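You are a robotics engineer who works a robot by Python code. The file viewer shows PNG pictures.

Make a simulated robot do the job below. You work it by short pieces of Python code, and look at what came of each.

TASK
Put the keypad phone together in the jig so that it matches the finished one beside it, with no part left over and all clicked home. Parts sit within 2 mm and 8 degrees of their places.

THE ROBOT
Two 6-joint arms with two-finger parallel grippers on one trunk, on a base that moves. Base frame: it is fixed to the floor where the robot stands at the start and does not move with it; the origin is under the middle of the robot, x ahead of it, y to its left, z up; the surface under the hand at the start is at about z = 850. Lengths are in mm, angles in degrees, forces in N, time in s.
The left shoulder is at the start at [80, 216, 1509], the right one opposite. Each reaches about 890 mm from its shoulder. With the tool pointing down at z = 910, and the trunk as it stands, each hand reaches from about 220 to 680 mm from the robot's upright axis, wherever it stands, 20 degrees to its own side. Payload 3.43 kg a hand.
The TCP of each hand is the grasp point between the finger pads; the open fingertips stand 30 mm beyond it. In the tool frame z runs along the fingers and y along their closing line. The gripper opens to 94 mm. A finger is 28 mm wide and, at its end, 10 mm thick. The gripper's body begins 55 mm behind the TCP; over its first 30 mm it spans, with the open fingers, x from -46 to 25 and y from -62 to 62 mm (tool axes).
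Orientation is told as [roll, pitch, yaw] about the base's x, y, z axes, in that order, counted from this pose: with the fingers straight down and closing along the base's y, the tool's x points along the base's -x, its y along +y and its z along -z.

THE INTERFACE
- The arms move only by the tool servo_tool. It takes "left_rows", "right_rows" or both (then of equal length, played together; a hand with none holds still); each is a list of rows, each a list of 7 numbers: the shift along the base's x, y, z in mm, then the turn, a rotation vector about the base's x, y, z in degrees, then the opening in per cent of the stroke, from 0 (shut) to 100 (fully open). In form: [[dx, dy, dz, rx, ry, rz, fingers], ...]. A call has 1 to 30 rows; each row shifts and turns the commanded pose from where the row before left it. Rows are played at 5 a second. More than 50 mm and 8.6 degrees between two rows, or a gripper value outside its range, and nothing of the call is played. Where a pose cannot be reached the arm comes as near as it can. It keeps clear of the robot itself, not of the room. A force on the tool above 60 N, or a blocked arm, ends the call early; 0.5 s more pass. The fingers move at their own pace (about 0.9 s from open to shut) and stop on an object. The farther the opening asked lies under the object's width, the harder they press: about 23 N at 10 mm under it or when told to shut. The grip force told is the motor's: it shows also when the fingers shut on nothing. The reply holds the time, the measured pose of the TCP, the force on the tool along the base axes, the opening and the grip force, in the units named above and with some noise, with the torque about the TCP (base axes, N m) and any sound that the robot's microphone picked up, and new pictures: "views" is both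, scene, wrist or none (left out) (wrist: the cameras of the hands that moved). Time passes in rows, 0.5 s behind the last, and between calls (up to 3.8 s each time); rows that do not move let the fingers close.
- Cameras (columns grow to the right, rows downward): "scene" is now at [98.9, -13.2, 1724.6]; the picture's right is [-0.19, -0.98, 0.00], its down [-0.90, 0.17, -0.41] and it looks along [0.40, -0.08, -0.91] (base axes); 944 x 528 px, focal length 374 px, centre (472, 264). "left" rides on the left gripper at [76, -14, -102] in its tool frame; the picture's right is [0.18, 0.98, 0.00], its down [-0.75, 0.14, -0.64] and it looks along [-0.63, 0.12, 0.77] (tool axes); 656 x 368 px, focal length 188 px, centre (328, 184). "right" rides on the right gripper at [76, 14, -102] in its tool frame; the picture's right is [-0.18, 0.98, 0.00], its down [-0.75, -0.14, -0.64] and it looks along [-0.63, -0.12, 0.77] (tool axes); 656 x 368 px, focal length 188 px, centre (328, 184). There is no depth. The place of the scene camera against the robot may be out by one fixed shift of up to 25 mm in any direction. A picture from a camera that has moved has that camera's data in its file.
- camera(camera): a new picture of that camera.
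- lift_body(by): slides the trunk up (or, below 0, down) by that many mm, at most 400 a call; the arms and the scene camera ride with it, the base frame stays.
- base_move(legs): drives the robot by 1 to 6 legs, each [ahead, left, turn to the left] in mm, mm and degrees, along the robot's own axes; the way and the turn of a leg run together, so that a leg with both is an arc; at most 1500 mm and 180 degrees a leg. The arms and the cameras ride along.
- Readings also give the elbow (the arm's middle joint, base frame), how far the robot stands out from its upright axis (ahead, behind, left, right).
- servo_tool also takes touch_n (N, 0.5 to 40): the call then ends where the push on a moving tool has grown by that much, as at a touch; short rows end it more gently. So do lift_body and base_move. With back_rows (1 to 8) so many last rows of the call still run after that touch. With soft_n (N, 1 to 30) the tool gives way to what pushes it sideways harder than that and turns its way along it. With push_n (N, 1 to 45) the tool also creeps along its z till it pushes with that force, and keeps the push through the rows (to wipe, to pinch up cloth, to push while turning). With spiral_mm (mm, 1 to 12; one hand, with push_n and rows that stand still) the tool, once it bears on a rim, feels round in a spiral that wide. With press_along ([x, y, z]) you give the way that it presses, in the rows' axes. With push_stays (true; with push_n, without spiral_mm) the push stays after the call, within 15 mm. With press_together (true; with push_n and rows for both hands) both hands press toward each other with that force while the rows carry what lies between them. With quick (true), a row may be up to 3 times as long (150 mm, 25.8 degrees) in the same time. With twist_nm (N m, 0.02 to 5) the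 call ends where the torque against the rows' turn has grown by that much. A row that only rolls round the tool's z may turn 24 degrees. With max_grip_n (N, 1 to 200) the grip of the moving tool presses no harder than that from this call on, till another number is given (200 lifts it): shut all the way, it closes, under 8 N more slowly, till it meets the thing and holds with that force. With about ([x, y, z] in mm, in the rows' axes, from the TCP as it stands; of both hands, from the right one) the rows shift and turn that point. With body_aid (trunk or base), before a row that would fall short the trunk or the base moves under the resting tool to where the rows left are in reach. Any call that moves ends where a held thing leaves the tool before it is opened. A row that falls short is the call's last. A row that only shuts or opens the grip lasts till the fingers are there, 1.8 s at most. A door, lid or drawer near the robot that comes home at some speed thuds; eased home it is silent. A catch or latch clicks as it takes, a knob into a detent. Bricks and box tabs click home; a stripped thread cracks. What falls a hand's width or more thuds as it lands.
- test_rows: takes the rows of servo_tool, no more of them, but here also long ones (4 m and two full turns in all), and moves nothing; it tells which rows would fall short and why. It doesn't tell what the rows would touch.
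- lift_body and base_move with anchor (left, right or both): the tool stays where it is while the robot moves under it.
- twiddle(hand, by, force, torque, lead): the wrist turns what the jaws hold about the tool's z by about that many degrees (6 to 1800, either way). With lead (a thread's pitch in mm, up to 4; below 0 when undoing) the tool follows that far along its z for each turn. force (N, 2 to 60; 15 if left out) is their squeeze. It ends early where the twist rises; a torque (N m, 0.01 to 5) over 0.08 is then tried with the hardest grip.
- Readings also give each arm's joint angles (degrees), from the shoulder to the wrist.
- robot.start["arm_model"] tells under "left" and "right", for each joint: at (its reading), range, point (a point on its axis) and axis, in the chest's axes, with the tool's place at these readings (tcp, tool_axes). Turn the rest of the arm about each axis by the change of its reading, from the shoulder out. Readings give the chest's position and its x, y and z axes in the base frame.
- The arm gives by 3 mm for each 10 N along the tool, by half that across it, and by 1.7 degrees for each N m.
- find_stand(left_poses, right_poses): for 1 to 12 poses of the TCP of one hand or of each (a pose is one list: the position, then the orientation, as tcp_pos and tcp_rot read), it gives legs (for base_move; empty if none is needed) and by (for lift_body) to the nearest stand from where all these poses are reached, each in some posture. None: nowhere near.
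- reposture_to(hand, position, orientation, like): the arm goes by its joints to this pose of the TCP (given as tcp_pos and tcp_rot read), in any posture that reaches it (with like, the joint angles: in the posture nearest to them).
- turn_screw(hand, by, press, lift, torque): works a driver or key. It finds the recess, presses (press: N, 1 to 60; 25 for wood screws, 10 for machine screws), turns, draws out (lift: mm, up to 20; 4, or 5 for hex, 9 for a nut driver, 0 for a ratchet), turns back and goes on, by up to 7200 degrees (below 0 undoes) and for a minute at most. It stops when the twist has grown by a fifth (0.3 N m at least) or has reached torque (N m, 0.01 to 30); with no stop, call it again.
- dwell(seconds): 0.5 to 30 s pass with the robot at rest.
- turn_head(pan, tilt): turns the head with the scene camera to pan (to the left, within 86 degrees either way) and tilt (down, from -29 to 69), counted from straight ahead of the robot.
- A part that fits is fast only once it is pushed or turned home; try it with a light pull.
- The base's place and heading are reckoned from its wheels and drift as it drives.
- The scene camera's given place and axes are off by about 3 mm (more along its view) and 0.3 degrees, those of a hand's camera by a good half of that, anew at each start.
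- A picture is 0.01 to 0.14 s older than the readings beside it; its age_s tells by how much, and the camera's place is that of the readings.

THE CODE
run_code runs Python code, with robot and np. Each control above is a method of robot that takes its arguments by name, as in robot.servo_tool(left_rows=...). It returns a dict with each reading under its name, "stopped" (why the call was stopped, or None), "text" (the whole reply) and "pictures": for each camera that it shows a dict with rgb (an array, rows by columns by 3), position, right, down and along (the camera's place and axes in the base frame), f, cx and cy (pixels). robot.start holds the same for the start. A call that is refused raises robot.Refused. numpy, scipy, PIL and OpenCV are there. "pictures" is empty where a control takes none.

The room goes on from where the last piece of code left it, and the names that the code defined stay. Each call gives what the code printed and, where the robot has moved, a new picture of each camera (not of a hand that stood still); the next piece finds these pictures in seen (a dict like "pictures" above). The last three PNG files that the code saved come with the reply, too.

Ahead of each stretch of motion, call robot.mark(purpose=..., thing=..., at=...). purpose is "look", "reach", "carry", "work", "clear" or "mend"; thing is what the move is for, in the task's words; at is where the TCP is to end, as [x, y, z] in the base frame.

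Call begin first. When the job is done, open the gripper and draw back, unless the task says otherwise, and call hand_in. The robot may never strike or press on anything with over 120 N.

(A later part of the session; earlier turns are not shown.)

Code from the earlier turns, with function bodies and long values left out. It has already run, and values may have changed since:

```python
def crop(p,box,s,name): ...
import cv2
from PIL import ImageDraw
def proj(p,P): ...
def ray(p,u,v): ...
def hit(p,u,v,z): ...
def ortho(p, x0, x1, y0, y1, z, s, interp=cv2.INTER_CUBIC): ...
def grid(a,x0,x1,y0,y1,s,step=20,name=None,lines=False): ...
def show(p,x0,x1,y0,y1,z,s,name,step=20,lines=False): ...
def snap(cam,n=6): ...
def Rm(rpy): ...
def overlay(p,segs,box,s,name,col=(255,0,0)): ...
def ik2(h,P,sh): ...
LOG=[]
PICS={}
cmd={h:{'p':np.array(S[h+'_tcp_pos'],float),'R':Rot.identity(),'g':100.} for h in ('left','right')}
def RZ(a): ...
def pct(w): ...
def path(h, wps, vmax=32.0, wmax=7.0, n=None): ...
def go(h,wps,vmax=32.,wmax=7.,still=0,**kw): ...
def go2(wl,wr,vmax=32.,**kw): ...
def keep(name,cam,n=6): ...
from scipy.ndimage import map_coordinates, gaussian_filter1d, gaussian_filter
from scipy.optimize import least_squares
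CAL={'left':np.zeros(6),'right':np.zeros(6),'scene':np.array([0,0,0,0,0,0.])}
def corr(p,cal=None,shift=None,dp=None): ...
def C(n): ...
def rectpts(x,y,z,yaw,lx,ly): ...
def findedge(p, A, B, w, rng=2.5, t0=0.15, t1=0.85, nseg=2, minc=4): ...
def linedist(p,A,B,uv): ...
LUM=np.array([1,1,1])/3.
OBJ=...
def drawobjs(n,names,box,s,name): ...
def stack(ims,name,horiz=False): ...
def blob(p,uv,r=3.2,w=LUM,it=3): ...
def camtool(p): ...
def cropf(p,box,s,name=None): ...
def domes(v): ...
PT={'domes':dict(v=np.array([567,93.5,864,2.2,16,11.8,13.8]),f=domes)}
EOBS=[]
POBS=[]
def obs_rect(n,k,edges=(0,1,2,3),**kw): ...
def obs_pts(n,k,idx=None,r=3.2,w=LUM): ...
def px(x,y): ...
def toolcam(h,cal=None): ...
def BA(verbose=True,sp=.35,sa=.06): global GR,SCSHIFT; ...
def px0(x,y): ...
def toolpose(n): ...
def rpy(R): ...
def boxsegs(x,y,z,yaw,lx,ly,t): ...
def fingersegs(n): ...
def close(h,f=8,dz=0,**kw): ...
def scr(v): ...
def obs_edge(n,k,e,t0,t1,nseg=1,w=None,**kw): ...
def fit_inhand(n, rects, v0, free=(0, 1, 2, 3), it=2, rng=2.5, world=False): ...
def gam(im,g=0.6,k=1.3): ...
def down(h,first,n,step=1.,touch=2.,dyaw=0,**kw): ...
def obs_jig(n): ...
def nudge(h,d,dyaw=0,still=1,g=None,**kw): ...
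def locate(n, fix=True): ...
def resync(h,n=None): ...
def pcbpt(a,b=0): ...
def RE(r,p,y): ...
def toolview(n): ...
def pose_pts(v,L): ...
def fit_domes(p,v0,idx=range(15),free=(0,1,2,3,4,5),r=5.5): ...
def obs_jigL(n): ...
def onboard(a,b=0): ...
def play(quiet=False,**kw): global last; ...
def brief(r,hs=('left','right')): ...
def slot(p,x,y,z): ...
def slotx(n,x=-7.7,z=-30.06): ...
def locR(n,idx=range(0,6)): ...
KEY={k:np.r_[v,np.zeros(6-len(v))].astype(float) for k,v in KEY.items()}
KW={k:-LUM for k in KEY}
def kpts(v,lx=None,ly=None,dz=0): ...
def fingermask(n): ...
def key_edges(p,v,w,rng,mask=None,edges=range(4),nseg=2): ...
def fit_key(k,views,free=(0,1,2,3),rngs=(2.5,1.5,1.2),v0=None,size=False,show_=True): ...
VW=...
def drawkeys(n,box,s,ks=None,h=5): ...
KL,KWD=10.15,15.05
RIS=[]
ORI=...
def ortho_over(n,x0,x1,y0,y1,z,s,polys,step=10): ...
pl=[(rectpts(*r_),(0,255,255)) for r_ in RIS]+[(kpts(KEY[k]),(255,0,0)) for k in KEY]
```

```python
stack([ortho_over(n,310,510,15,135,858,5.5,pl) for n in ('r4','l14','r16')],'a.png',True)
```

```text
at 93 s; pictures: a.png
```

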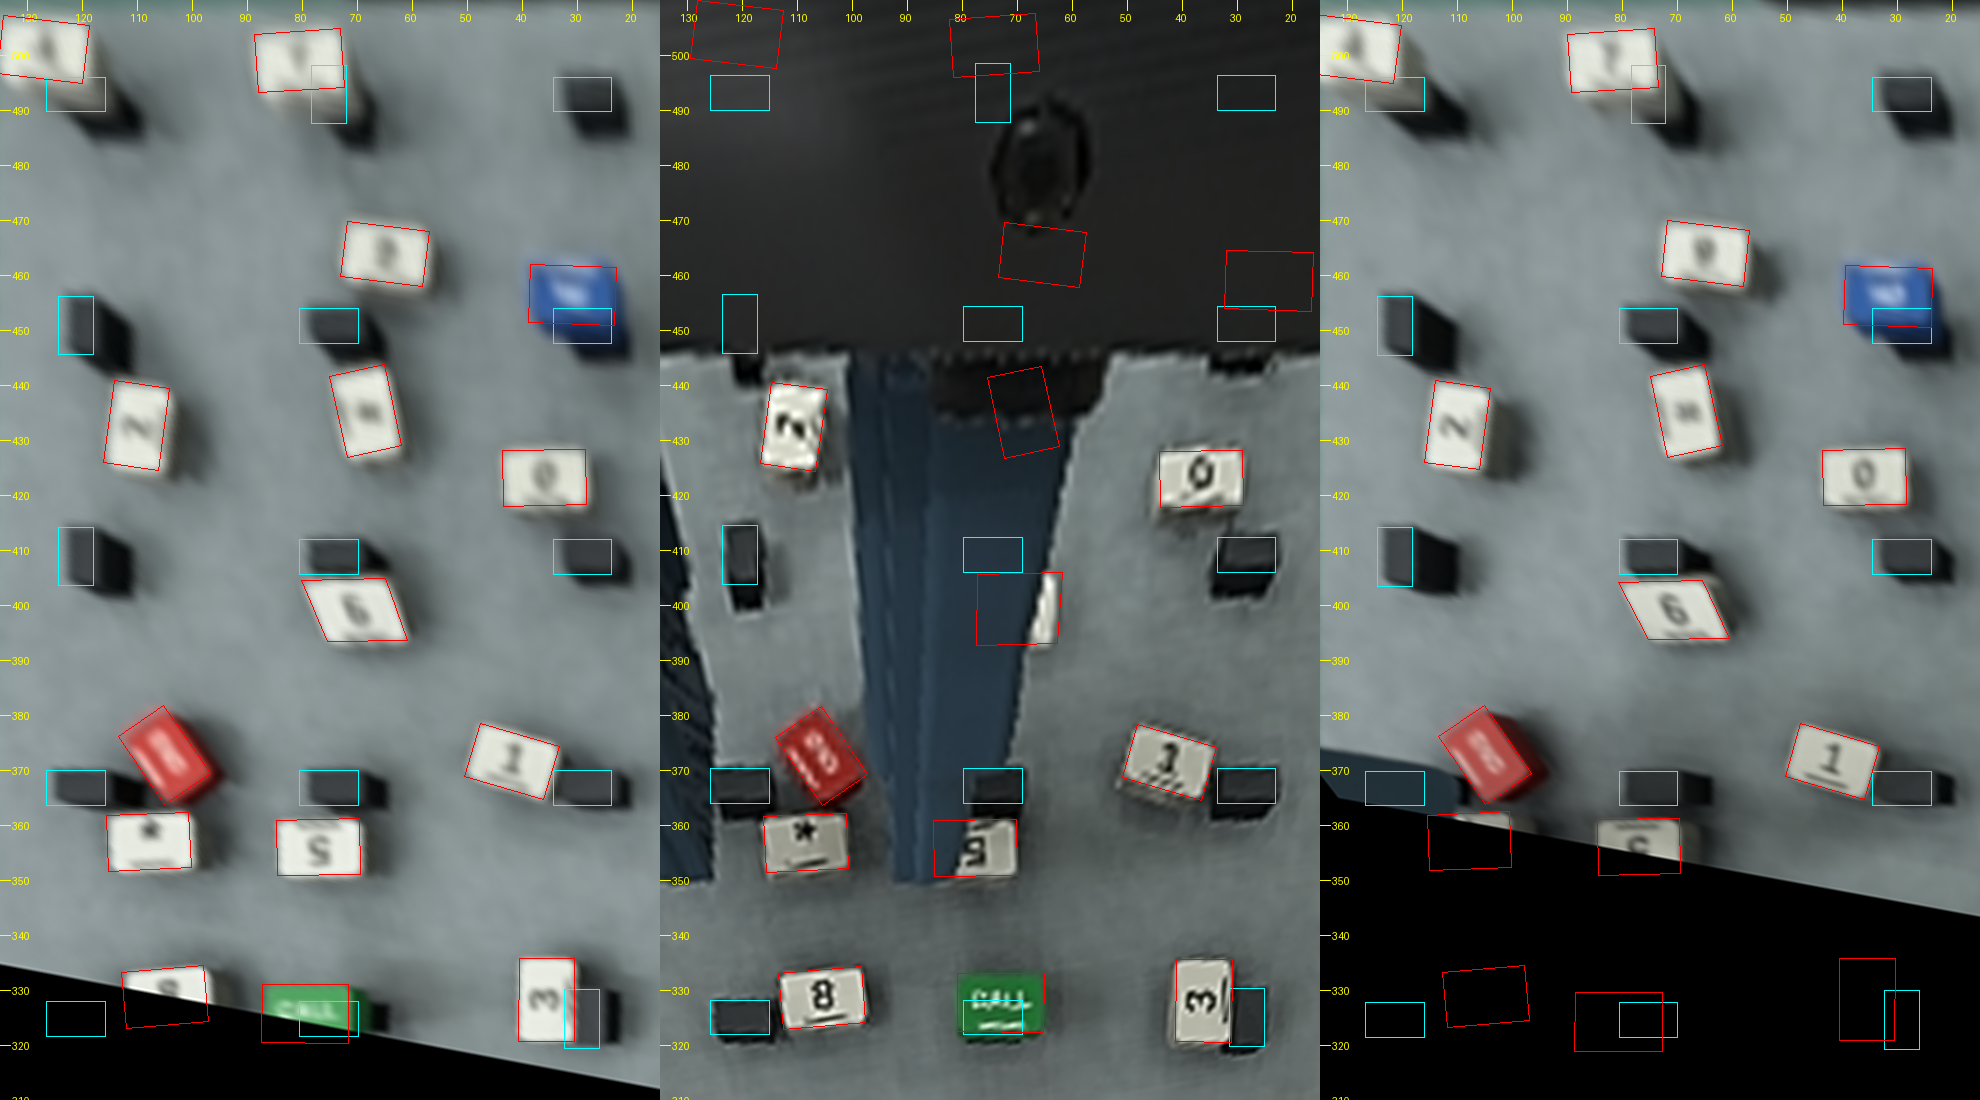

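```python
for r_ in RIS: r_[1]-=0.6
LAY=[['*','0','#'],['7','8','9'],['4','5','6'],['1','2','3'],['CALL','OK','END']]
SOCK={k:(a,b) for a,row in zip((0,12,24,36,50),LAY) for b,k in zip((16.5,0,-16.5),row)}
def poly(cx,cy,yaw,lx,ly): return rectpts(cx,cy,0,yaw,lx,ly)[:,:2]
def sep(A,B):
    best=-1e9
    for P in (A,B):
        for i in range(4):
            d=P[(i+1)%4]-P[i]; n=np.array([-d[1],d[0]])/np.linalg.norm(d); a,b=A@n,B@n
            best=max(best,a.min()-b.max(),b.min()-a.max())
    return best
def fingers(cx,cy,kyaw,axis,o,op=2.):
    # axis 0: closing along the key's long side (hand yaw = key yaw); axis 1: hand yaw = key yaw+90; o: hand centre ahead of the key along the hand's x
    yaw=kyaw+90*axis; w=(15,10)[axis]; c,s=np.cos(np.radians(yaw)),np.sin(np.radians(yaw))
    return [poly(cx+c*o-s*sg*(w/2+(10.5+op)/2),cy+s*o+c*sg*(w/2+(10.5+op)/2),yaw,28,10.5+op) for sg in (1,-1)]
names=list(KEY)
OPT={}
for k in names:
    v=KEY[k]; OPT[k]=[]
    for axis in (0,1):
        for o in (-11.5,-10,-9,-7,-4,0,4,7,9,10,11.5):
            F=fingers(v[0],v[1],v[3],axis,o); high=v[2]>862
            clr=99 if high else min(sep(f,poly(*r_[[0,1,3,4,5]])) for f in F for r_ in RIS)
            if k=='6': clr=2 if (axis==0 and o>=9) else -9
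            pb=0; 
            for j,k2 in enumerate(names):
                if k2!=k and (not high or KEY[k2][2]>862) and min(sep(f,poly(KEY[k2][0],KEY[k2][1],KEY[k2][3],10,15)) for f in F)<.8: pb|=1<<j
            Fp=fingers(*SOCK[k],0,axis,o,1.7); qb=0
            for j,k2 in enumerate(names):
                if k2!=k and min(sep(f,poly(*SOCK[k2],0,10,15)) for f in Fp)<1.2: qb|=1<<j
            if clr>.8: OPT[k].append((axis,o,round(clr,1),pb,qb))
    print(k,[(a,o,c,[names[j] for j in range(15) if pb>>j&1]) for a,o,c,pb,qb in OPT[k]])
```

```text
* [(0, -11.5, np.float64(3.0), ['8']), (0, -10, np.float64(2.6), ['8']), (0, -9, np.float64(1.6), ['8']), (1, -11.5, np.float64(2.9), ['END', '5']), (1, -10, np.float64(1.4), ['END', '5'])]
8 [(1, -10, np.float64(1.6), ['CALL']), (1, -9, np.float64(2.6), ['CALL']), (1, -7, np.float64(2.3), [])]
CALL [(0, -11.5, 99, []), (0, -10, 99, []), (0, -9, 99, []), (0, -7, 99, []), (0, -4, 99, []), (0, 0, 99, []), (0, 4, 99, []), (0, 7, 99, []), (0, 9, 99, []), (0, 10, 99, []), (0, 11.5, 99, []), (1, -11.5, 99, []), (1, -10, 99, []), (1, -9, 99, []), (1, -7, 99, []), (1, -4, 99, []), (1, 0, 99, []), (1, 4, 99, []), (1, 7, 99, []), (1, 9, 99, []), (1, 10, 99, []), (1, 11.5, 99, [])]
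3 [(0, 11.5, np.float64(2.2), [])]
1 [(1, 7, np.float64(2.0), [])]
END [(0, 0, np.float64(1.5), ['*'])]
2 []
0 [(0, 4, np.float64(2.2), []), (0, 7, np.float64(2.2), ['OK'])]
5 [(0, 9, np.float64(2.1), []), (0, 10, np.float64(3.1), []), (0, 11.5, np.float64(2.9), ['CALL'])]
6 [(0, 9, 2, []), (0, 10, 2, []), (0, 11.5, 2, [])]
# [(1, -4, np.float64(2.5), [])]
9 [(0, 4, np.float64(2.1), [])]
OK [(0, -11.5, 99, []), (0, -10, 99, []), (0, -9, 99, []), (0, -7, 99, []), (0, -4, 99, []), (0, 0, 99, []), (0, 4, 99, []), (0, 7, 99, []), (0, 9, 99, []), (0, 10, 99, []), (0, 11.5, 99, []), (1, -11.5, 99, []), (1, -10, 99, []), (1, -9, 99, []), (1, -7, 99, []), (1, -4, 99, []), (1, 0, 99, []), (1, 4, 99, []), (1, 7, 99, []), (1, 9, 99, []), (1, 10, 99, []), (1, 11.5, 99, [])]
7 [(0, -11.5, 99, []), (0, -10, 99, []), (0, -9, 99, []), (0, -7, 99, []), (0, -4, 99, []), (0, 0, 99, []), (0, 4, 99, []), (0, 7, 99, []), (0, 9, 99, []), (0, 10, 99, []), (0, 11.5, 99, []), (1, -11.5, 99, []), (1, -10, 99, []), (1, -9, 99, []), (1, -7, 99, []), (1, -4, 99, []), (1, 0, 99, []), (1, 4, 99, []), (1, 7, 99, []), (1, 9, 99, []), (1, 10, 99, []), (1, 11.5, 99, [])]
4 [(0, -11.5, 99, []), (0, -10, 99, []), (0, -9, 99, []), (0, -7, 99, []), (0, -4, 99, []), (0, 0, 99, []), (0, 4, 99, []), (0, 7, 99, []), (0, 9, 99, []), (0, 10, 99, []), (0, 11.5, 99, []), (1, -11.5, 99, []), (1, -10, 99, []), (1, -9, 99, []), (1, -7, 99, []), (1, -4, 99, []), (1, 0, 99, []), (1, 4, 99, []), (1, 7, 99, []), (1, 9, 99, []), (1, 10, 99, []), (1, 11.5, 99, [])]
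at 93 s; pictures: none, as the robot has not moved
```

```python
import itertools, functools
RP=[poly(*r_[[0,1,3,4,5]]) for r_ in RIS]
def options(k):
    v=KEY[k]; out=[]; high=v[2]>862
    for axis in (0,1):
        for o in np.arange(-12,12.1,1):
            best=None
            for dy in ((0,) if high or k=='6' else (0,3,-3,6,-6)):
                F=fingers(v[0],v[1],v[3]+dy,axis,o,2+abs(dy)*.06)
                clr=9 if high else min(sep(f,q) for f in F for q in RP)
                if k=='6': clr=3 if (axis==0 and 9<=o<=11) else -9
                sc=min(clr,2.5)-abs(dy)*.12
                if best is None or sc>best[0]: best=(sc,clr,dy,F)
            sc,clr,dy,F=best
            if clr<1: continue
            pb=sum(1<<j for j,k2 in enumerate(names) if k2!=k and (not high or KEY[k2][2]>862) and not(KEY[k2][2]>862 and False) and min(sep(f,poly(KEY[k2][0],KEY[k2][1],KEY[k2][3],10,15)) for f in F)<1)
            Fp=fingers(*SOCK[k],0,axis,o,1.7)
            qb=sum(1<<j for j,k2 in enumerate(names) if k2!=k and min(sep(f,poly(*SOCK[k2],0,10,15)) for f in Fp)<1.2)
            out.append(dict(axis=axis,o=float(o),dy=dy,clr=round(float(clr),1),pb=pb,qb=qb,c=(2.5-sc)*.3+max(0,abs(o)-(10,8)[axis])*.06+abs(o)*.002))
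    keepo={}
    for a in out:
        kk=(a['axis'],a['pb'],a['qb'],np.sign(a['o']))
        if kk not in keepo or a['c']<keepo[kk]['c']: keepo[kk]=a
    return list(keepo.values())
OPT={k:options(k) for k in names}
def plan(done=0,y0=0):
    moves=[]
    for j,k in enumerate(names):
        for a in OPT[k]:
            for py in (0,90,-90,-180):
                if (py//90)%2!=a['axis']: continue
                if k=='6' and py!=0: continue
                flip=py in (-90,-180); o=-a['o'] if flip else a['o']
                gy=KEY[k][3]+a['dy']+py
                for g_ in (gy-360,gy,gy+360):
                    if -184<=g_<=128: moves.append((j,a,py,g_,o,a['c']+abs(g_-py)/250+(.08 if o<-4 else 0)+(.05 if py else 0)))
    layer={(done,y0):(0,())}
    for step in range(15-bin(done).count('1')):
        nxt={}
        for (m,y),(c,pth) in layer.items():
            for mv in moves:
                j,a,py,g_,o,cc=mv
                if m>>j&1 or a['pb']&~m: continue
                c2=c+cc+abs(g_-y)/250+(1 if a['qb']&m else 0); key=(m|1<<j,py)
                if key not in nxt or c2<nxt[key][0]: nxt[key]=(c2,pth+((mv,bool(a['qb']&m)),))
        layer=dict(sorted(nxt.items(),key=lambda kv:kv[1][0])[:6000])
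    c,pth=min(layer.values(),key=lambda t:t[0]); print('cost',round(c,2))
    P=[]
    for (j,a,py,g_,o,cc),dr in pth:
        P.append(dict(k=names[j],gy=round(g_,1),py=py,o=o,axis=a['axis'],dy=a['dy'],clr=a['clr'],drop=dr)); print(P[-1])
    return P
import time; t0=time.time(); PLAN=plan(); print(time.time()-t0)
```

```text
cost 11.88
{'k': '9', 'gy': np.float64(-6.9), 'py': 0, 'o': 4.0, 'axis': 0, 'dy': 0, 'clr': 2.1, 'drop': False}
{'k': '6', 'gy': np.float64(1.2), 'py': 0, 'o': 9.0, 'axis': 0, 'dy': 0, 'clr': 3.0, 'drop': False}
{'k': '1', 'gy': np.float64(73.8), 'py': 90, 'o': 6.0, 'axis': 1, 'dy': 0, 'clr': 2.5, 'drop': False}
{'k': '3', 'gy': np.float64(89.6), 'py': 0, 'o': 12.0, 'axis': 0, 'dy': 0, 'clr': 2.7, 'drop': False}
{'k': 'CALL', 'gy': np.float64(-0.2), 'py': 0, 'o': 7.0, 'axis': 0, 'dy': 0, 'clr': 9.0, 'drop': False}
{'k': '4', 'gy': np.float64(-7.0), 'py': 0, 'o': -9.0, 'axis': 0, 'dy': 0, 'clr': 9.0, 'drop': False}
{'k': 'OK', 'gy': np.float64(-1.8), 'py': -180, 'o': -0.0, 'axis': 0, 'dy': 0, 'clr': 9.0, 'drop': True}
{'k': '7', 'gy': np.float64(-176.1), 'py': -180, 'o': 9.0, 'axis': 0, 'dy': 0, 'clr': 9.0, 'drop': False}
{'k': '#', 'gy': np.float64(-167.8), 'py': -90, 'o': 4.0, 'axis': 1, 'dy': 0, 'clr': 2.5, 'drop': True}
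{'k': '8', 'gy': np.float64(-85.0), 'py': -90, 'o': 8.0, 'axis': 1, 'dy': 0, 'clr': 3.3, 'drop': True}
{'k': '2', 'gy': np.float64(-94.7), 'py': -180, 'o': 12.0, 'axis': 0, 'dy': 3, 'clr': 2.2, 'drop': True}
{'k': '*', 'gy': np.float64(-177.6), 'py': -180, 'o': 10.0, 'axis': 0, 'dy': 0, 'clr': 2.6, 'drop': False}
{'k': '5', 'gy': np.float64(-178.9), 'py': 0, 'o': 10.0, 'axis': 0, 'dy': 0, 'clr': 3.1, 'drop': True}
{'k': '0', 'gy': np.float64(1.0), 'py': 0, 'o': 5.0, 'axis': 0, 'dy': 0, 'clr': 3.2, 'drop': True}
{'k': 'END', 'gy': np.float64(-58.5), 'py': 0, 'o': 1.0, 'axis': 0, 'dy': -3, 'clr': 2.8, 'drop': True}
4.4412360191345215
at 93 s; pictures: none, as the robot has not moved
```

```python
PLACED=[]; TIP=31.9
OBJ['kmat']=dict(v=np.array([408,74,850.7,0,211,138.]),w=np.array([-1,0,0.]))
print([hit(C('l14'),u,v,850.7).round(1) for u,v in ((202.7,47.6),(386.2,85.4))],hit(C('r25'),404.5,184,850.7).round(1))
def visible(m,uv,r=0):
    u,v=int(uv[0]),int(uv[1])
    return r+2<u<m.shape[1]-r-3 and r+2<v<m.shape[0]-r-3 and not m[v-r:v+r+1,u-r:u+r+1].any()
def obs_seg(n,k,segs,m,**kw):
    p=C(n); q=rectpts(*OBJ[k]['v']); EOBS[:]=[o for o in EOBS if not(o[0]==n and o[1]==k)]
    for e,t0,t1 in segs:
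        A,B=q[e],q[(e+1)%4]
        ends=[A+(B-A)*t for t in (t0,(t0+t1)/2,t1)]
        if min((P-p['position'])@p['along'] for P in ends)<40 or not all(visible(m,proj(p,P),3) for P in ends): continue
        for uv in findedge(p,A,B,OBJ[k]['w'],t0=t0,t1=t1,nseg=1,**kw): EOBS.append((n,k,e,uv))
def fullmask(n,held=False):
    m=fingermask(n); p=C(n); t=toolcam(p['cam'])
    P=[[x,y,z] for x in (-46,25) for y in (-62,62) for z in (-58,-85)]
    cv2.fillConvexPoly(m,cv2.convexHull(np.round(proj(t,np.array(P))).astype(np.int32)),1); m[236:]=1
    if held:
        P=[[x,y,z] for x in (-20,20) for y in (-8,8) for z in (28,37)]
        cv2.fillConvexPoly(m,cv2.convexHull(np.round(proj(t,np.array(P))).astype(np.int32)),1)
    return m
KSEG=[(e,a,a+.1) for e in range(4) for a in np.arange(.04,.9,.115)]
JSEG=[(e,a,a+.11) for e in (1,3) for a in (.07,.2,.69,.82)]+[(e,a,a+.22) for e in (0,2) for a in (.14,.39,.64)]
DSEG=[(e,a,a+.33) for e in range(4) for a in (.13,.54)]
ORDER=[k for row in LAY[::-1] for k in row]
def keyseat(k): return np.r_[onboard(*SOCK[k]),PT['dj']['v'][2]+6.3,PT['dj']['v'][3],0,0]
def observe(n,held=False,rng=2.5,extra=()):
    p=C(n); m=fullmask(n,held)
    for k in list(PLACED)+list(extra):
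        v=keyseat(k); P=np.vstack([kpts(v),kpts(v,dz=-5)])
        if ((P-p['position'])@p['along']).min()>30: cv2.fillConvexPoly(m,cv2.convexHull(np.round(proj(p,P)).astype(np.int32)),1)
    POBS[:]=[o for o in POBS if o[0]!=n]
    for k,w,rad in (('dj',LUM,2.9),('screws',-LUM,2.8)):
        for i,P in enumerate(PT[k]['f'](PT[k]['v'])):
            d=P-p['position']
            if d@p['along']<40 or np.hypot(d[0],d[1])/-d[2]>(1.0 if k=='dj' else 1.6) or (k=='dj' and ORDER[i] in PLACED): continue
            uv=proj(p,P); r=rad*p['f']/(d@p['along'])
            if visible(m,uv,int(r+.5)) and visible(m*0,uv,int(r*1.6)+2): POBS.append((n,k,i,blob(p,uv,r*1.35+.7,w)))
    obs_seg(n,'kmat',KSEG,m,rng=rng,minc=4); obs_seg(n,'dspj',DSEG,m,rng=min(rng,2),minc=5)
    q=rectpts(*OBJ['jig']['v']); c=p['position']; jv=OBJ['jig']['v']
    ok=[c[0]<q[0,0],c[1]>q[1,1],c[0]>q[2,0]-3,c[1]<q[0,1]]   # only edges whose side face is out of sight
    obs_seg(n,'jig',[s for s in JSEG if ok[s[0]]],m,rng=rng,minc=4)
def loc(n,held=False,extra=(),quiet=False):
    import io,contextlib
    with contextlib.redirect_stdout(io.StringIO()):
        observe(n,held,3.2,extra); locate(n)
    observe(n,held,1.6,extra); return locate(n)
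a,b_=[hit(C('l14'),u,v,850.7) for u,v in ((202.7,47.6),(386.2,85.4))]; c_=hit(C('r25'),404.5,184,850.7)
OBJ['kmat']['v']=np.array([(a[0]+c_[0])/2,(a[1]+b_[1])/2,850.7,0,c_[0]-a[0],b_[1]-a[1]]); print(OBJ['kmat']['v'])
for n in ('l5','l6','l13','l14','r4','r5','r16','r25'):
    m=fullmask(n)
    if n=='l5': m[:,290:392]=1
    obs_seg(n,'kmat',KSEG,m,rng=2.5,minc=4)
BA(False,sp=.6,sa=.05)
for k in ('kmat','jig','dspj'): print(k,OBJ[k]['v'].round(2))
print(PT['dj']['v'].round(2),PT['screws']['v'].round(2),CAL['left'].round(2))
def tcp_for(v,gy,o,zin):
    c,s=np.cos(np.radians(gy)),np.sin(np.radians(gy)); return np.array([v[0]+c*o,v[1]+s*o,v[2]-zin])
T,R=toolpose('l14'); print(T,cmd['left']['p'])
st=PLAN[0]; tg=tcp_for(KEY['9'],st['gy'],st['o'],-29.3)
robot.mark(purpose='reach',thing='key 9',at=list(tg))
r=go('left',[([tg[0]-15,tg[1]+5,912],RE(0,0,st['gy']),22),(tg+[0,0,13],None,22)],vmax=26,still=2)
keep('k9a','left'); T,R=loc('k9a'); print(cmd['left']['p'])
for k in KEY:
    if k in ('9','#','0','2','OK','6'): fit_key(k,['k9a'],free=(0,1,3),rngs=(2,1.3))
drawkeys('k9a',(230,0,430,200),8,h=0).save('a.png')
```

```text
[array([301.5,   3.5, 850.7]), array([301.4, 144.2, 850.7])] [515.7   3.3 850.7]
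[408.60295568  73.8646067  850.7          0.         214.27868606 140.65956722]
kmat [409.44  74.11 850.46  -0.02 215.72 141.83]
jig [393.6  -65.32 861.55   0.05 158.76  88.64]
dspj [418.67 -65.04 872.94   0.09  32.63  36.56]
[339.86 -65.76 865.96   0.21  16.55  11.98  14.04] [393.43 -65.3  862.18  -0.03 144.26  74.02] [-0.5   0.47 -1.96 -0.1  -0.18  0.15]
[351.28061909 106.26930777 914.13438942] [352. 106. 915.]
t=94.9  | left p=[466.4, 66.5, 897.5] r=[0.0, 0.2, -7.2] F=[1.3, -0.4, 0.2] w=22.4 gf=0.0 
k9a tool [466.43  65.68 898.3 ] [ 0.07  0.08 -7.06] dp [ 0.01 -0.25 -1.4  -0.01  0.01  0.05] rms 2.85 30
[468.36092685  64.9070721  899.7       ]
2 [432.14 110.88 857.4   83.09   0.     0.  ] [] n 8 med 0.06
0 [422.94  36.49 857.4    1.73   0.     0.  ] [] n 8 med 0.11
6 [398.3   69.87 858.63   3.86  -1.12 -36.01] [] n 2 med 0.0
# [434.7   69.41 857.4  -81.52   0.     0.  ] [] n 8 med 0.02
9 [465.71  65.46 857.4   -6.36   0.     0.  ] [] n 6 med 0.01
OK [450.15  28.13 865.5  175.96   0.     0.  ] [] n 7 med 0.04
at 95 s; pictures: scene, left, a.png
```

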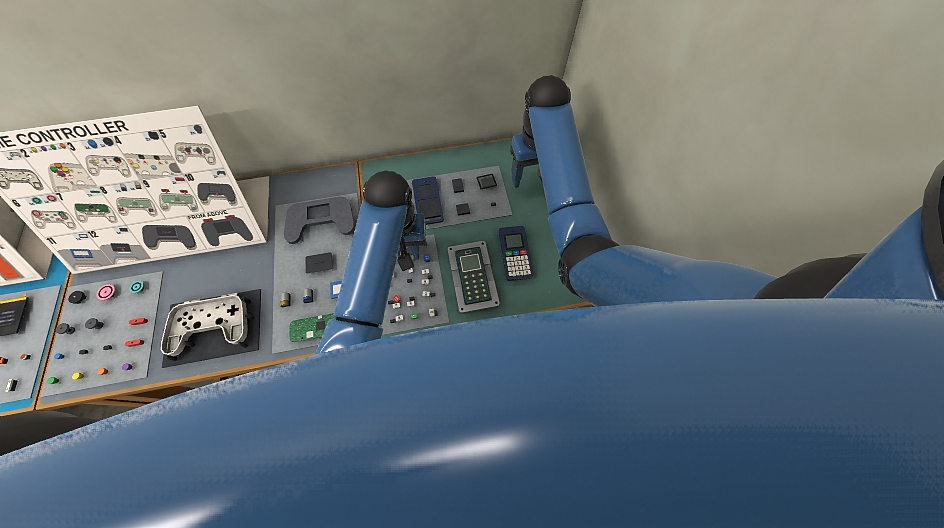

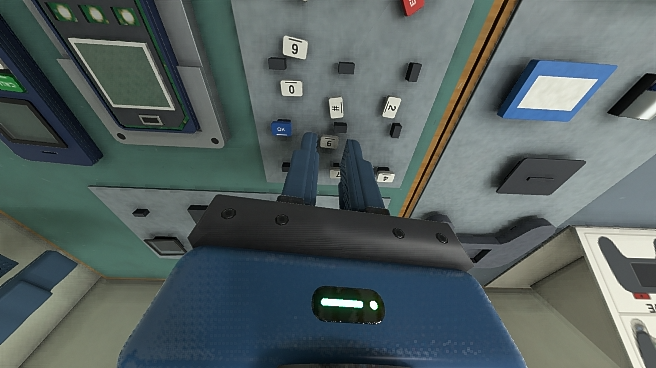

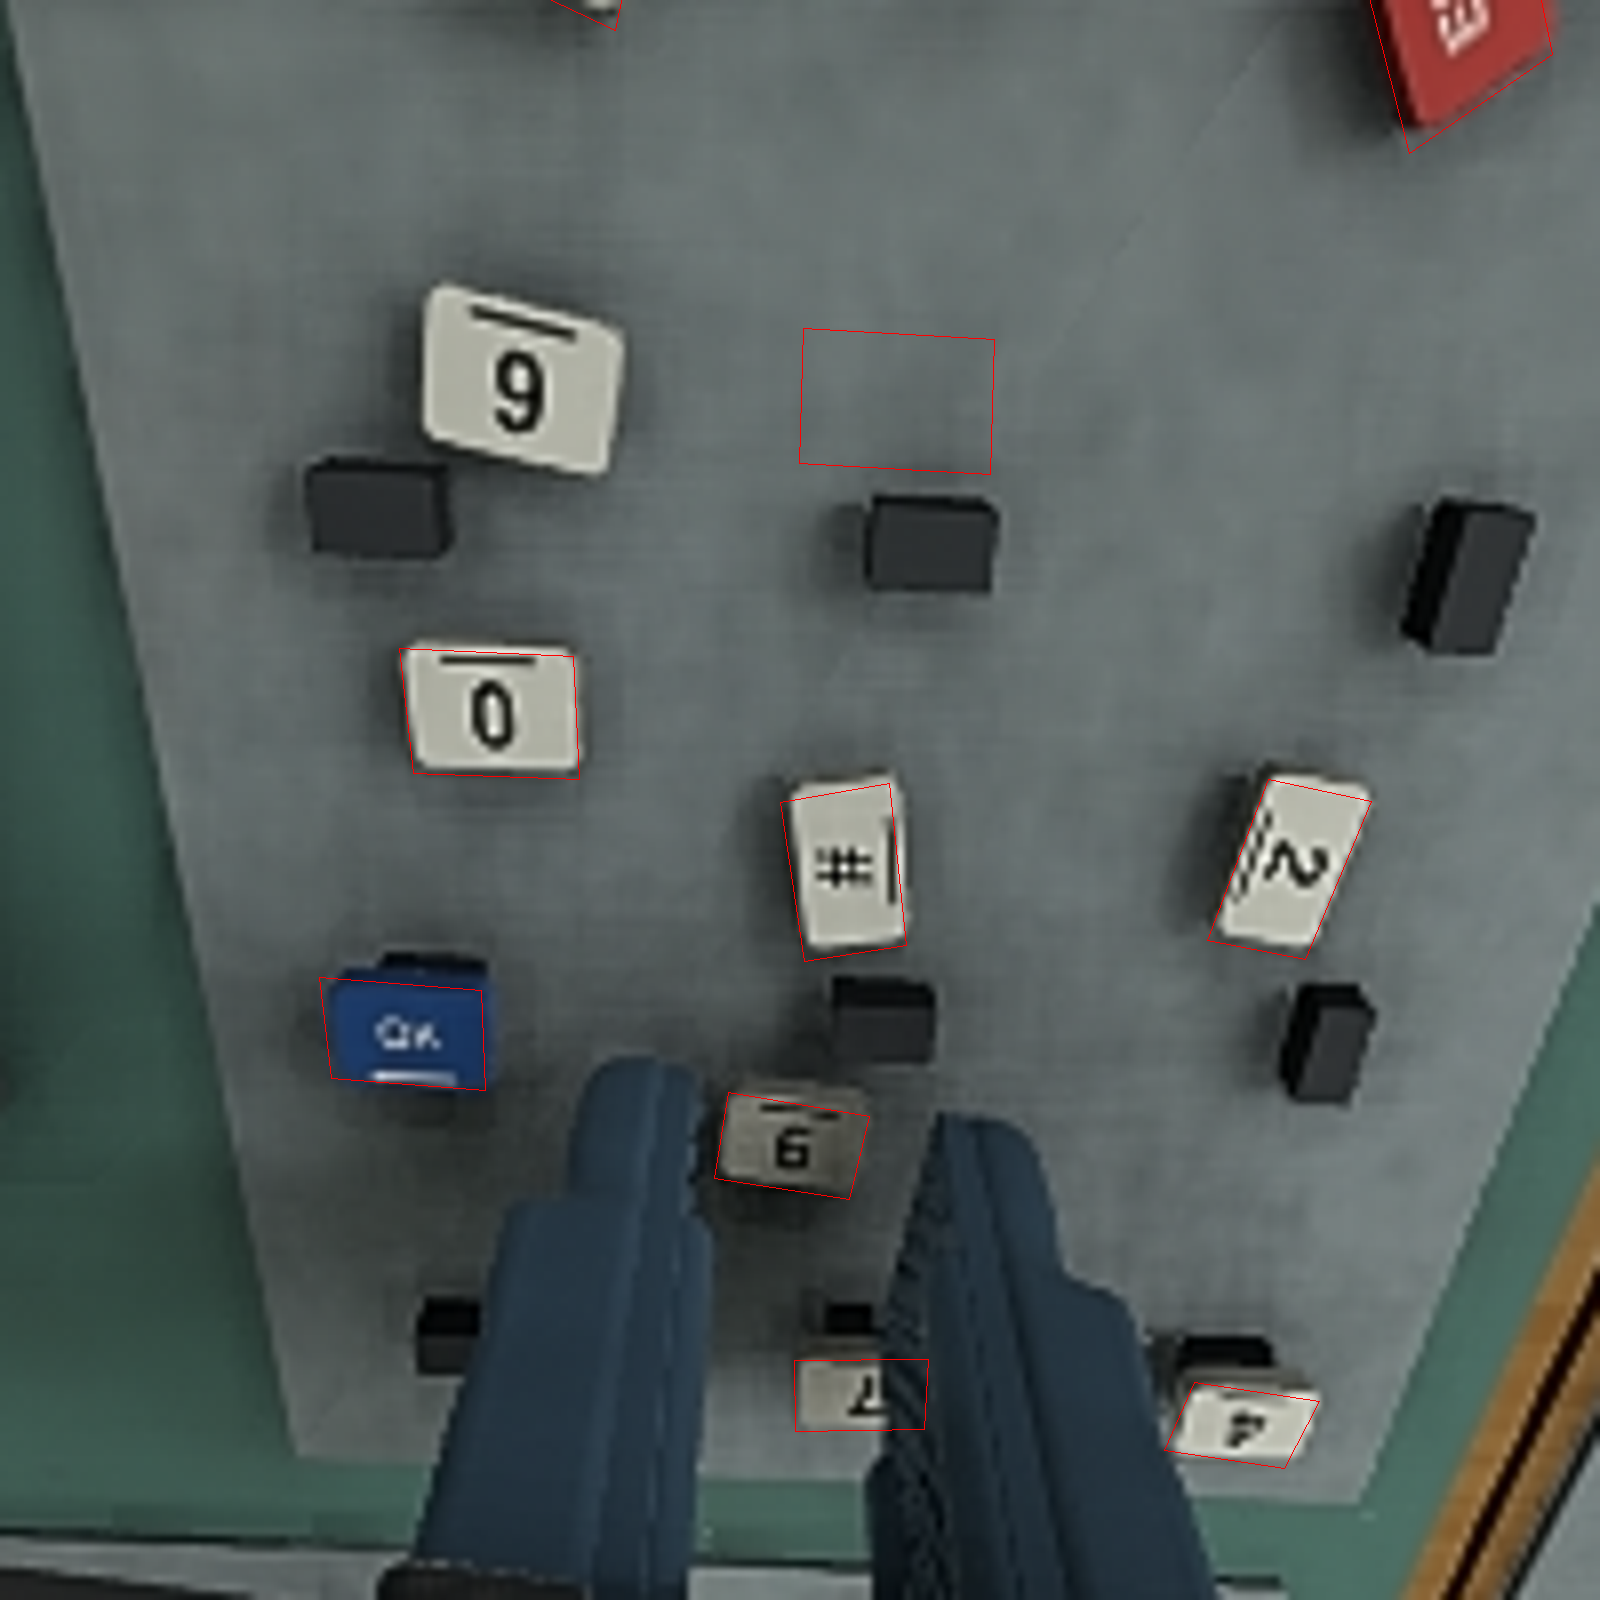

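```python
keep('sc6','scene')
stack([show(C(n),305,515,0,145,857,3.3,None,20) for n in ('sc1','sc3','sc5','sc6')],'a.png',True)
print([ (round(l[1]['t'],1),x) for l in LOG for x in l[1]['text'].split('\n') if 'heard' in x])
stack([show(C(n),360,470,5,135,857.4,5,None,10) for n in ('r16','r27','k9a')],'b.png',True)
```

```text
[(49.6, 'heard: snap'), (72.3, 'heard: snap'), (90.3, 'heard: snap')]
at 95 s; pictures: a.png, b.png
```

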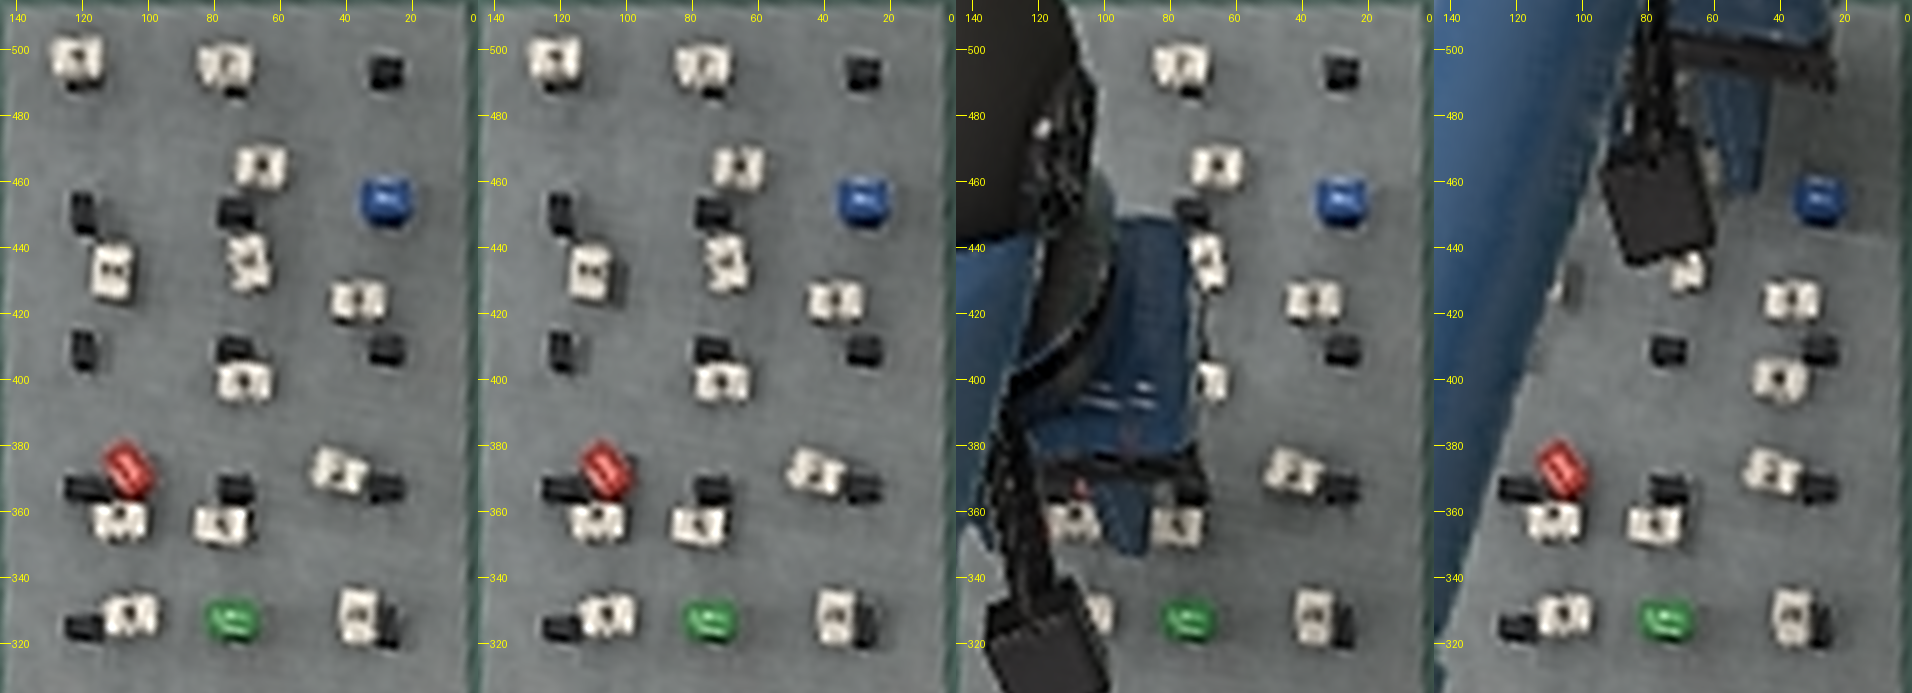

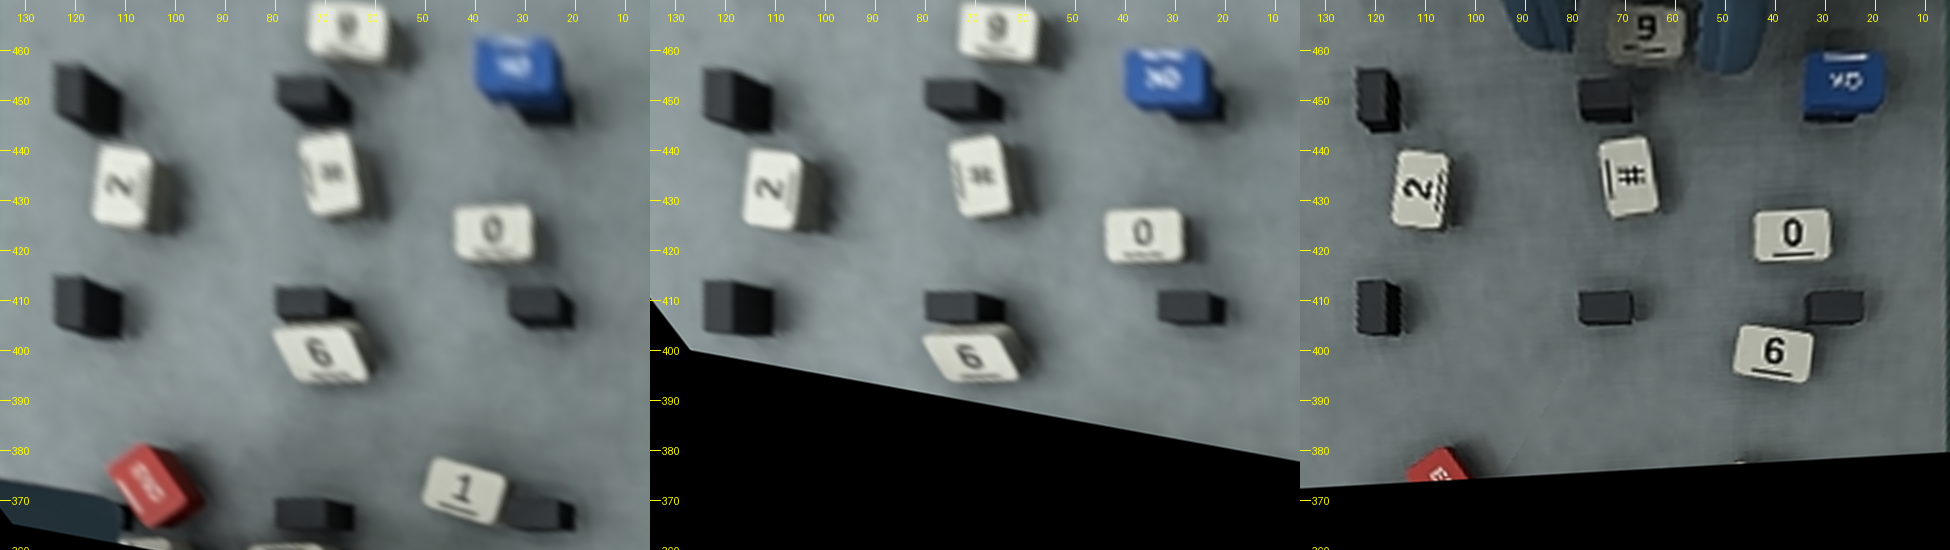

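```python
OBJ['dspj']['v']=np.array([419.8,-65.5,869.1,0.15,33.64,37.55]); OBJ['dspj']['prior']=(OBJ['dspj']['v'].copy(),np.array([5,5,3,1,.05,.05]))
T,R=loc('k9a')
for n in ('r24','r26'): obs_rect(n,'dspj'); obs_pts(n,'dj',range(6),r=6)
for n in ('r25','r27','r18','r19','r20'):
    EOBS[:]=[o for o in EOBS if o[0]!=n or n=='r25']; POBS[:]=[o for o in POBS if o[0]!=n or n=='r25']
BA(False,sp=.6,sa=.05)
def status():
    for k in ('kmat','jig','dspj'): print(k,OBJ[k]['v'].round(2))
    print(PT['dj']['v'].round(2),PT['screws']['v'].round(2),CAL['left'].round(2))
status(); T,R=loc('k9a')
def residuals(n):
    p=C(n); out={}
    for _,k,e,uv in [o for o in EOBS if o[0]==n]:
        q=rectpts(*OBJ[k]['v']); out.setdefault((k,e),[]).append(round(float(linedist(p,q[e],q[(e+1)%4],uv)),2))
    for _,k,i,uv in [o for o in POBS if o[0]==n]: out[(k,i)]=(proj(p,PT[k]['f'](PT[k]['v'])[i])-uv).round(2).tolist()
    print(out)
residuals('k9a')
KEY['6']=np.array([399.5,40.3,857.4,-7,0,0])
for k in ('6','#','0','2'): KEY[k]=fit_key(k,['k9a'],free=(0,1,3),rngs=(2,1.3))
fit_key('0',['k9a','l14','l13'],rngs=(1.5,1.2),size=True);fit_key('2',['k9a','l14','l5','l13'],rngs=(1.5,1.2),size=True);fit_key('#',['k9a','l13','r16'],rngs=(1.5,1.2),size=True)
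stack([gam(ortho_over('k9a',445,485,45,85,857.4,22,[(kpts(KEY['9']),(255,0,0))],5),.6,1.2)],'a.png')
```

```text
k9a tool [466.44  65.67 898.34] [ 0.07  0.09 -7.05] dp [ 0.04 -0.29 -1.36 -0.    0.01  0.07] rms 2.6 32
kmat [409.26  74.15 850.62  -0.02 215.58 141.87]
jig [393.09 -65.26 862.29   0.05 157.9   88.23]
dspj [419.81 -65.35 869.2    0.12  33.65  37.58]
[339.79 -65.75 866.03   0.24  16.55  11.99  14.05] [393.07 -65.28 862.4   -0.03 143.7   73.95] [-0.6   0.54 -1.97 -0.07 -0.14  0.16]
k9a tool [466.51  65.62 898.47] [ 0.08  0.08 -7.09] dp [ 0.08 -0.29 -1.24  0.01  0.    0.02] rms 0.97 32
{('kmat', 0): [0.11], ('kmat', 1): [0.04, -0.04, -0.02, -0.04, -0.13], ('kmat', 3): [0.02, -0.05, -0.09, -0.08, -0.19], ('dspj', 0): [-0.47, -0.45], ('dspj', 1): [-0.24, -0.22], ('dspj', 2): [-0.07, -0.07], ('dspj', 3): [-0.38, -0.35], ('jig', 1): [-0.06, -0.1], ('jig', 0): [0.24, 0.2, 0.18], ('dj', 0): [-0.07, -0.04], ('dj', 1): [-0.01, -0.09], ('screws', 0): [0.0, 0.12], ('screws', 1): [0.16, 0.11]}
6 [399.33  40.2  857.4   -8.16   0.     0.  ] [] n 8 med 0.11
# [434.82  69.4  857.4  -81.56   0.     0.  ] [] n 8 med 0.02
0 [423.02  36.45 857.4    1.7    0.     0.  ] [] n 8 med 0.1
2 [432.28 110.95 857.4   83.06   0.     0.  ] [] n 8 med 0.05
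0 [423.12  36.46 857.46   0.89   0.     0.  ] [10.08 14.97] n 24 med 0.12
2 [432.6  110.83 857.54  83.33   0.     0.  ] [10.15 15.07] n 32 med 0.15
# [435.31  69.35 857.1  -80.89   0.     0.  ] [10.02 15.58] n 23 med 0.12
at 95 s; pictures: a.png
```

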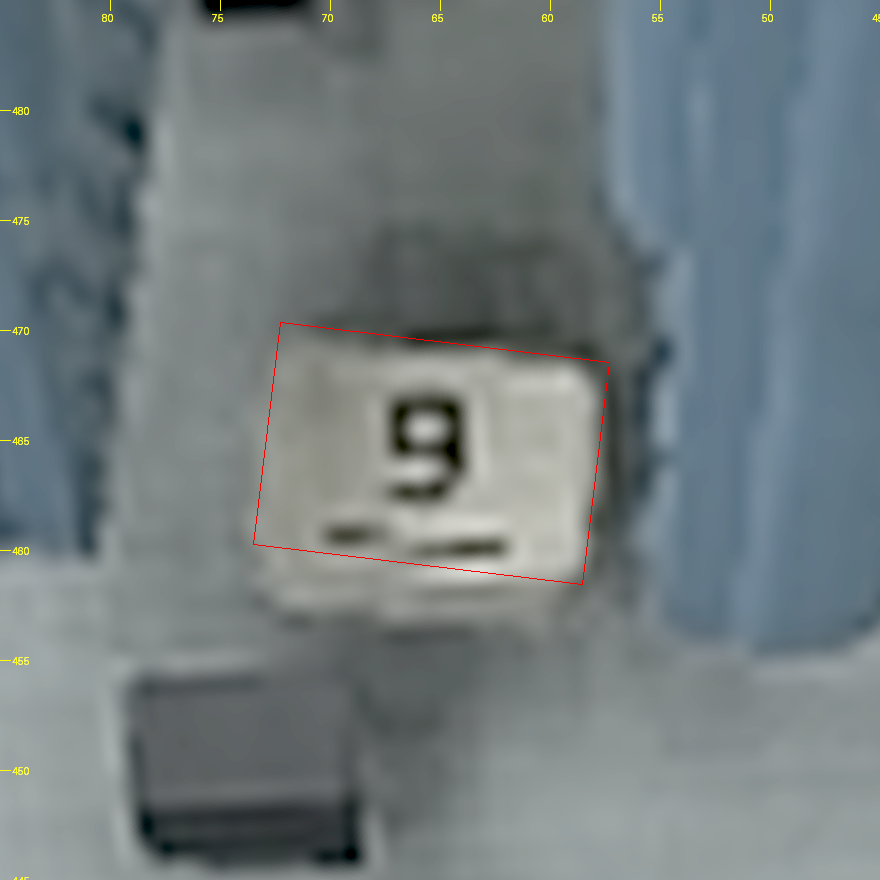

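```python
OBJ['dspj']['v'][4:]=[34.1,38.1]; KEY['9'][:4]=[464.1,65.3,857.4,-6.9]
OFF=np.array([-1.2,.4,-1.0])
tg=tcp_for(KEY['9'],-6.9,4,-29.3)
r=go('left',[(tg-OFF+[0,0,6],None,20),(tg-OFF,None,20)],vmax=4,still=2,touch_n=4)
keep('k9b','left'); T,R=loc('k9b'); print(tg,cmd['left']['p'])
def toolshot(ns,z,name,s=16):
    ims=[]
    for n in ns:
        a=ortho(toolview(n),-20,20,-14,14,z,s); lo,hi=np.percentile(a,2),np.percentile(a[int(s*4):-int(s*2),int(s*8):-int(s*8)],99.5)
        ims.append(grid((a-lo)/(hi-lo)*240,-20,20,-14,14,s,2))
    stack(ims,name,True)
if abs(T[2]-tg[2])<.8 and not r['stopped']:
    r=close('left',8); keep('k9c','left'); T,R=loc('k9c',True)
    toolshot(['k9b','k9c'],857.4-T[2],'a.png')
```

```text
t=96.5  | left p=[469.1, 65.3, 886.5] r=[0.0, 0.2, -7.2] F=[0.3, 0.0, 0.5] w=19.7 gf=0.1 
k9b tool [468.63  65.2  886.77] [ 0.05  0.15 -7.1 ] dp [-1.37  1.34  0.56 -0.01 -0.01 -0.01] rms 0.91 27
[468.07102937  64.81945264 886.7       ] [469.27102937  64.41945264 887.7       ]
t=97.7  | left p=[469.5, 65.1, 887.1] r=[0.0, 0.3, -7.2] F=[-1.1, 0.0, 1.0] w=14.8 gf=6.2 
k9c tool [468.7   65.27 887.4 ] [ 0.01  0.17 -7.17] dp [-0.45 -0.24 -0.47 -0.    0.    0.05] rms 0.92 27
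at 98 s; pictures: scene, left, a.png
```

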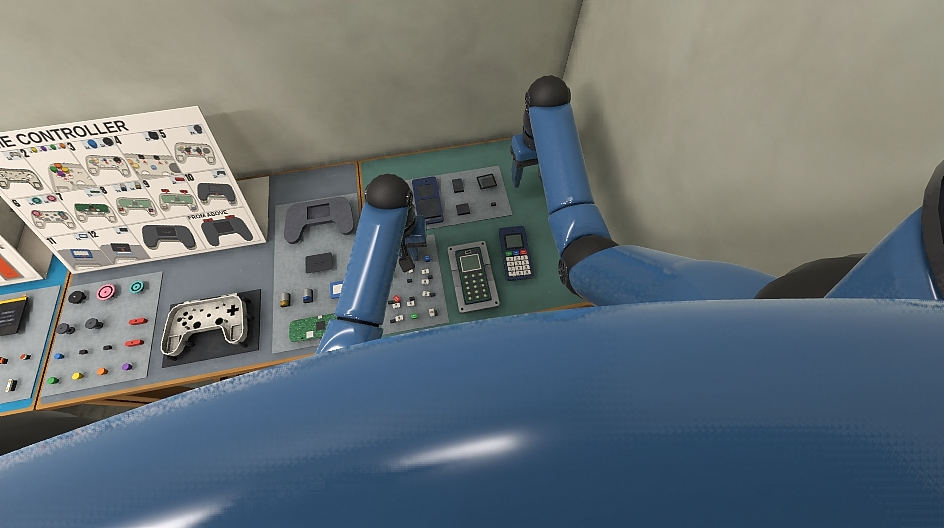

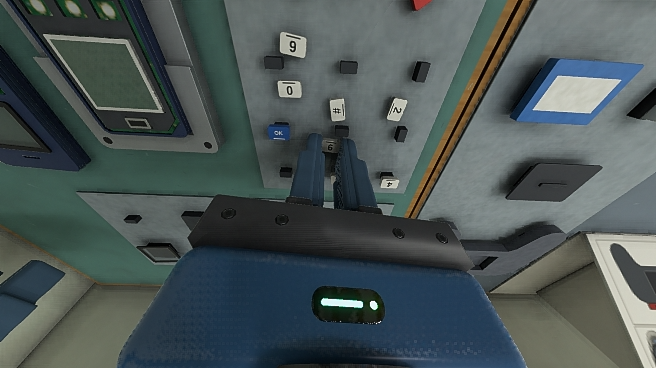

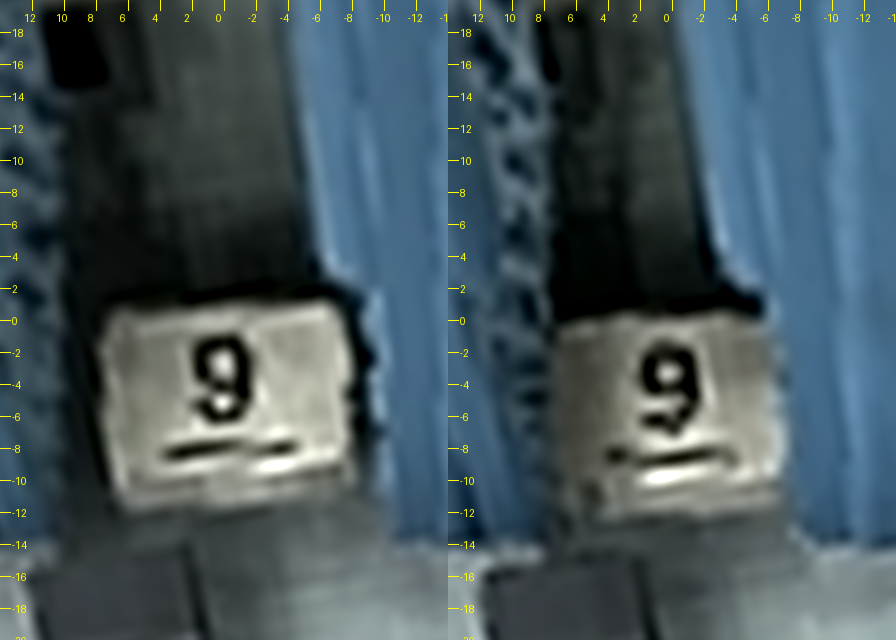

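```python
def inhand_prof(n,z,y0=-1,y1=3.5):
    a=(ortho(toolview(n),-24,24,y0,y1,z,10)@LUM).mean(1); xs=24-(np.arange(len(a))+.5)/10; return xs,a
def far_edge(n,z,x0,y0=2.6,y1=5,w=LUM,rng=2.):
    a=(ortho(toolview(n),x0-4,x0+4,y0,y1,z,10)@w).mean(1); xs=x0+4-(np.arange(len(a))+.5)/10
    g=gaussian_filter1d(a,3,order=1); g[np.abs(xs-x0)>rng]=0; i=g.argmax(); ww=np.clip(g-.6*g[i],0,None); ww[np.abs(xs-xs[i])>1.2]=0
    return (ww@xs)/ww.sum()
def bar(n,z,x0,sign=-1,y0=-2.5,y1=3.3,rng=1.3):
    a=sign*(ortho(toolview(n),x0-3,x0+3,y0,y1,z,10)@LUM).mean(1); xs=x0+3-(np.arange(len(a))+.5)/10
    a=gaussian_filter1d(a,1.5)-gaussian_filter1d(a,9); a[np.abs(xs-x0)>rng]=-99; i=a.argmax(); ww=np.clip(a-.4*a[i],0,None); ww[np.abs(xs-xs[i])>.9]=0
    return (ww@xs)/ww.sum()
zin=857.4-T[2]; print(zin,far_edge('k9c',zin,.3,-2,5)-5,bar('k9c',zin,-8.6)+3.8)
OFF=np.array([-.7,.55,-.8]); sv=keyseat('9'); tg=np.array([sv[0]+4.8,sv[1],sv[2]-zin]); print(sv,tg)
robot.mark(purpose='carry',thing='key 9',at=list(tg))
c=tg-OFF
r=go('left',[(cmd['left']['p']*[1,1,0]+[0,0,913],None,None),([c[0],c[1],917],RE(0,-.1,.35),None),([c[0],c[1],908.5],None,None)],vmax=24,still=3)
keep('k9d','left'); T,R=loc('k9d',True); residuals('k9d')
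print(far_edge('k9d',zin,.3,-2,5)-5,bar('k9d',zin,-8.6)+3.8, T-cmd['left']['p'])
toolshot(['k9c','k9d'],zin,'a.png')
```

```text
-29.999864402024173 -4.843063873577424 -4.8363760773682865
[351.86220304 -82.19958457 872.33102181   0.23510749   0.           0.        ] [356.66220304 -82.19958457 902.33088621]
t=100.6  | left p=[356.0, -82.0, 907.1] r=[0.2, 0.1, 0.1] F=[-0.9, -0.4, 0.4] w=14.8 gf=6.1 
k9d tool [356.56 -82.65 907.24] [ 0.18 -0.02  0.22] dp [ 0.77 -0.38 -0.94  0.02 -0.   -0.04] rms 1.52 30
{('kmat', 1): [0.02, 0.01, -0.05, -0.1], ('kmat', 2): [-0.03, 0.0, 0.04, -0.08, -0.05, 0.0, -0.0, 0.01], ('kmat', 3): [0.0, -0.01, -0.01, 0.03, 0.04], ('jig', 1): [0.11], ('jig', 3): [0.36, 0.31], ('dj', 9): [-0.14, -0.41], ('dj', 12): [-0.16, -0.46], ('dj', 13): [-0.19, -0.46], ('screws', 2): [0.22, 0.22], ('screws', 3): [0.06, 0.36]}
-4.854201941820258 -4.926000422091891 [-0.80243435  0.09894067 -1.26440544]
at 101 s; pictures: scene, left, a.png
```

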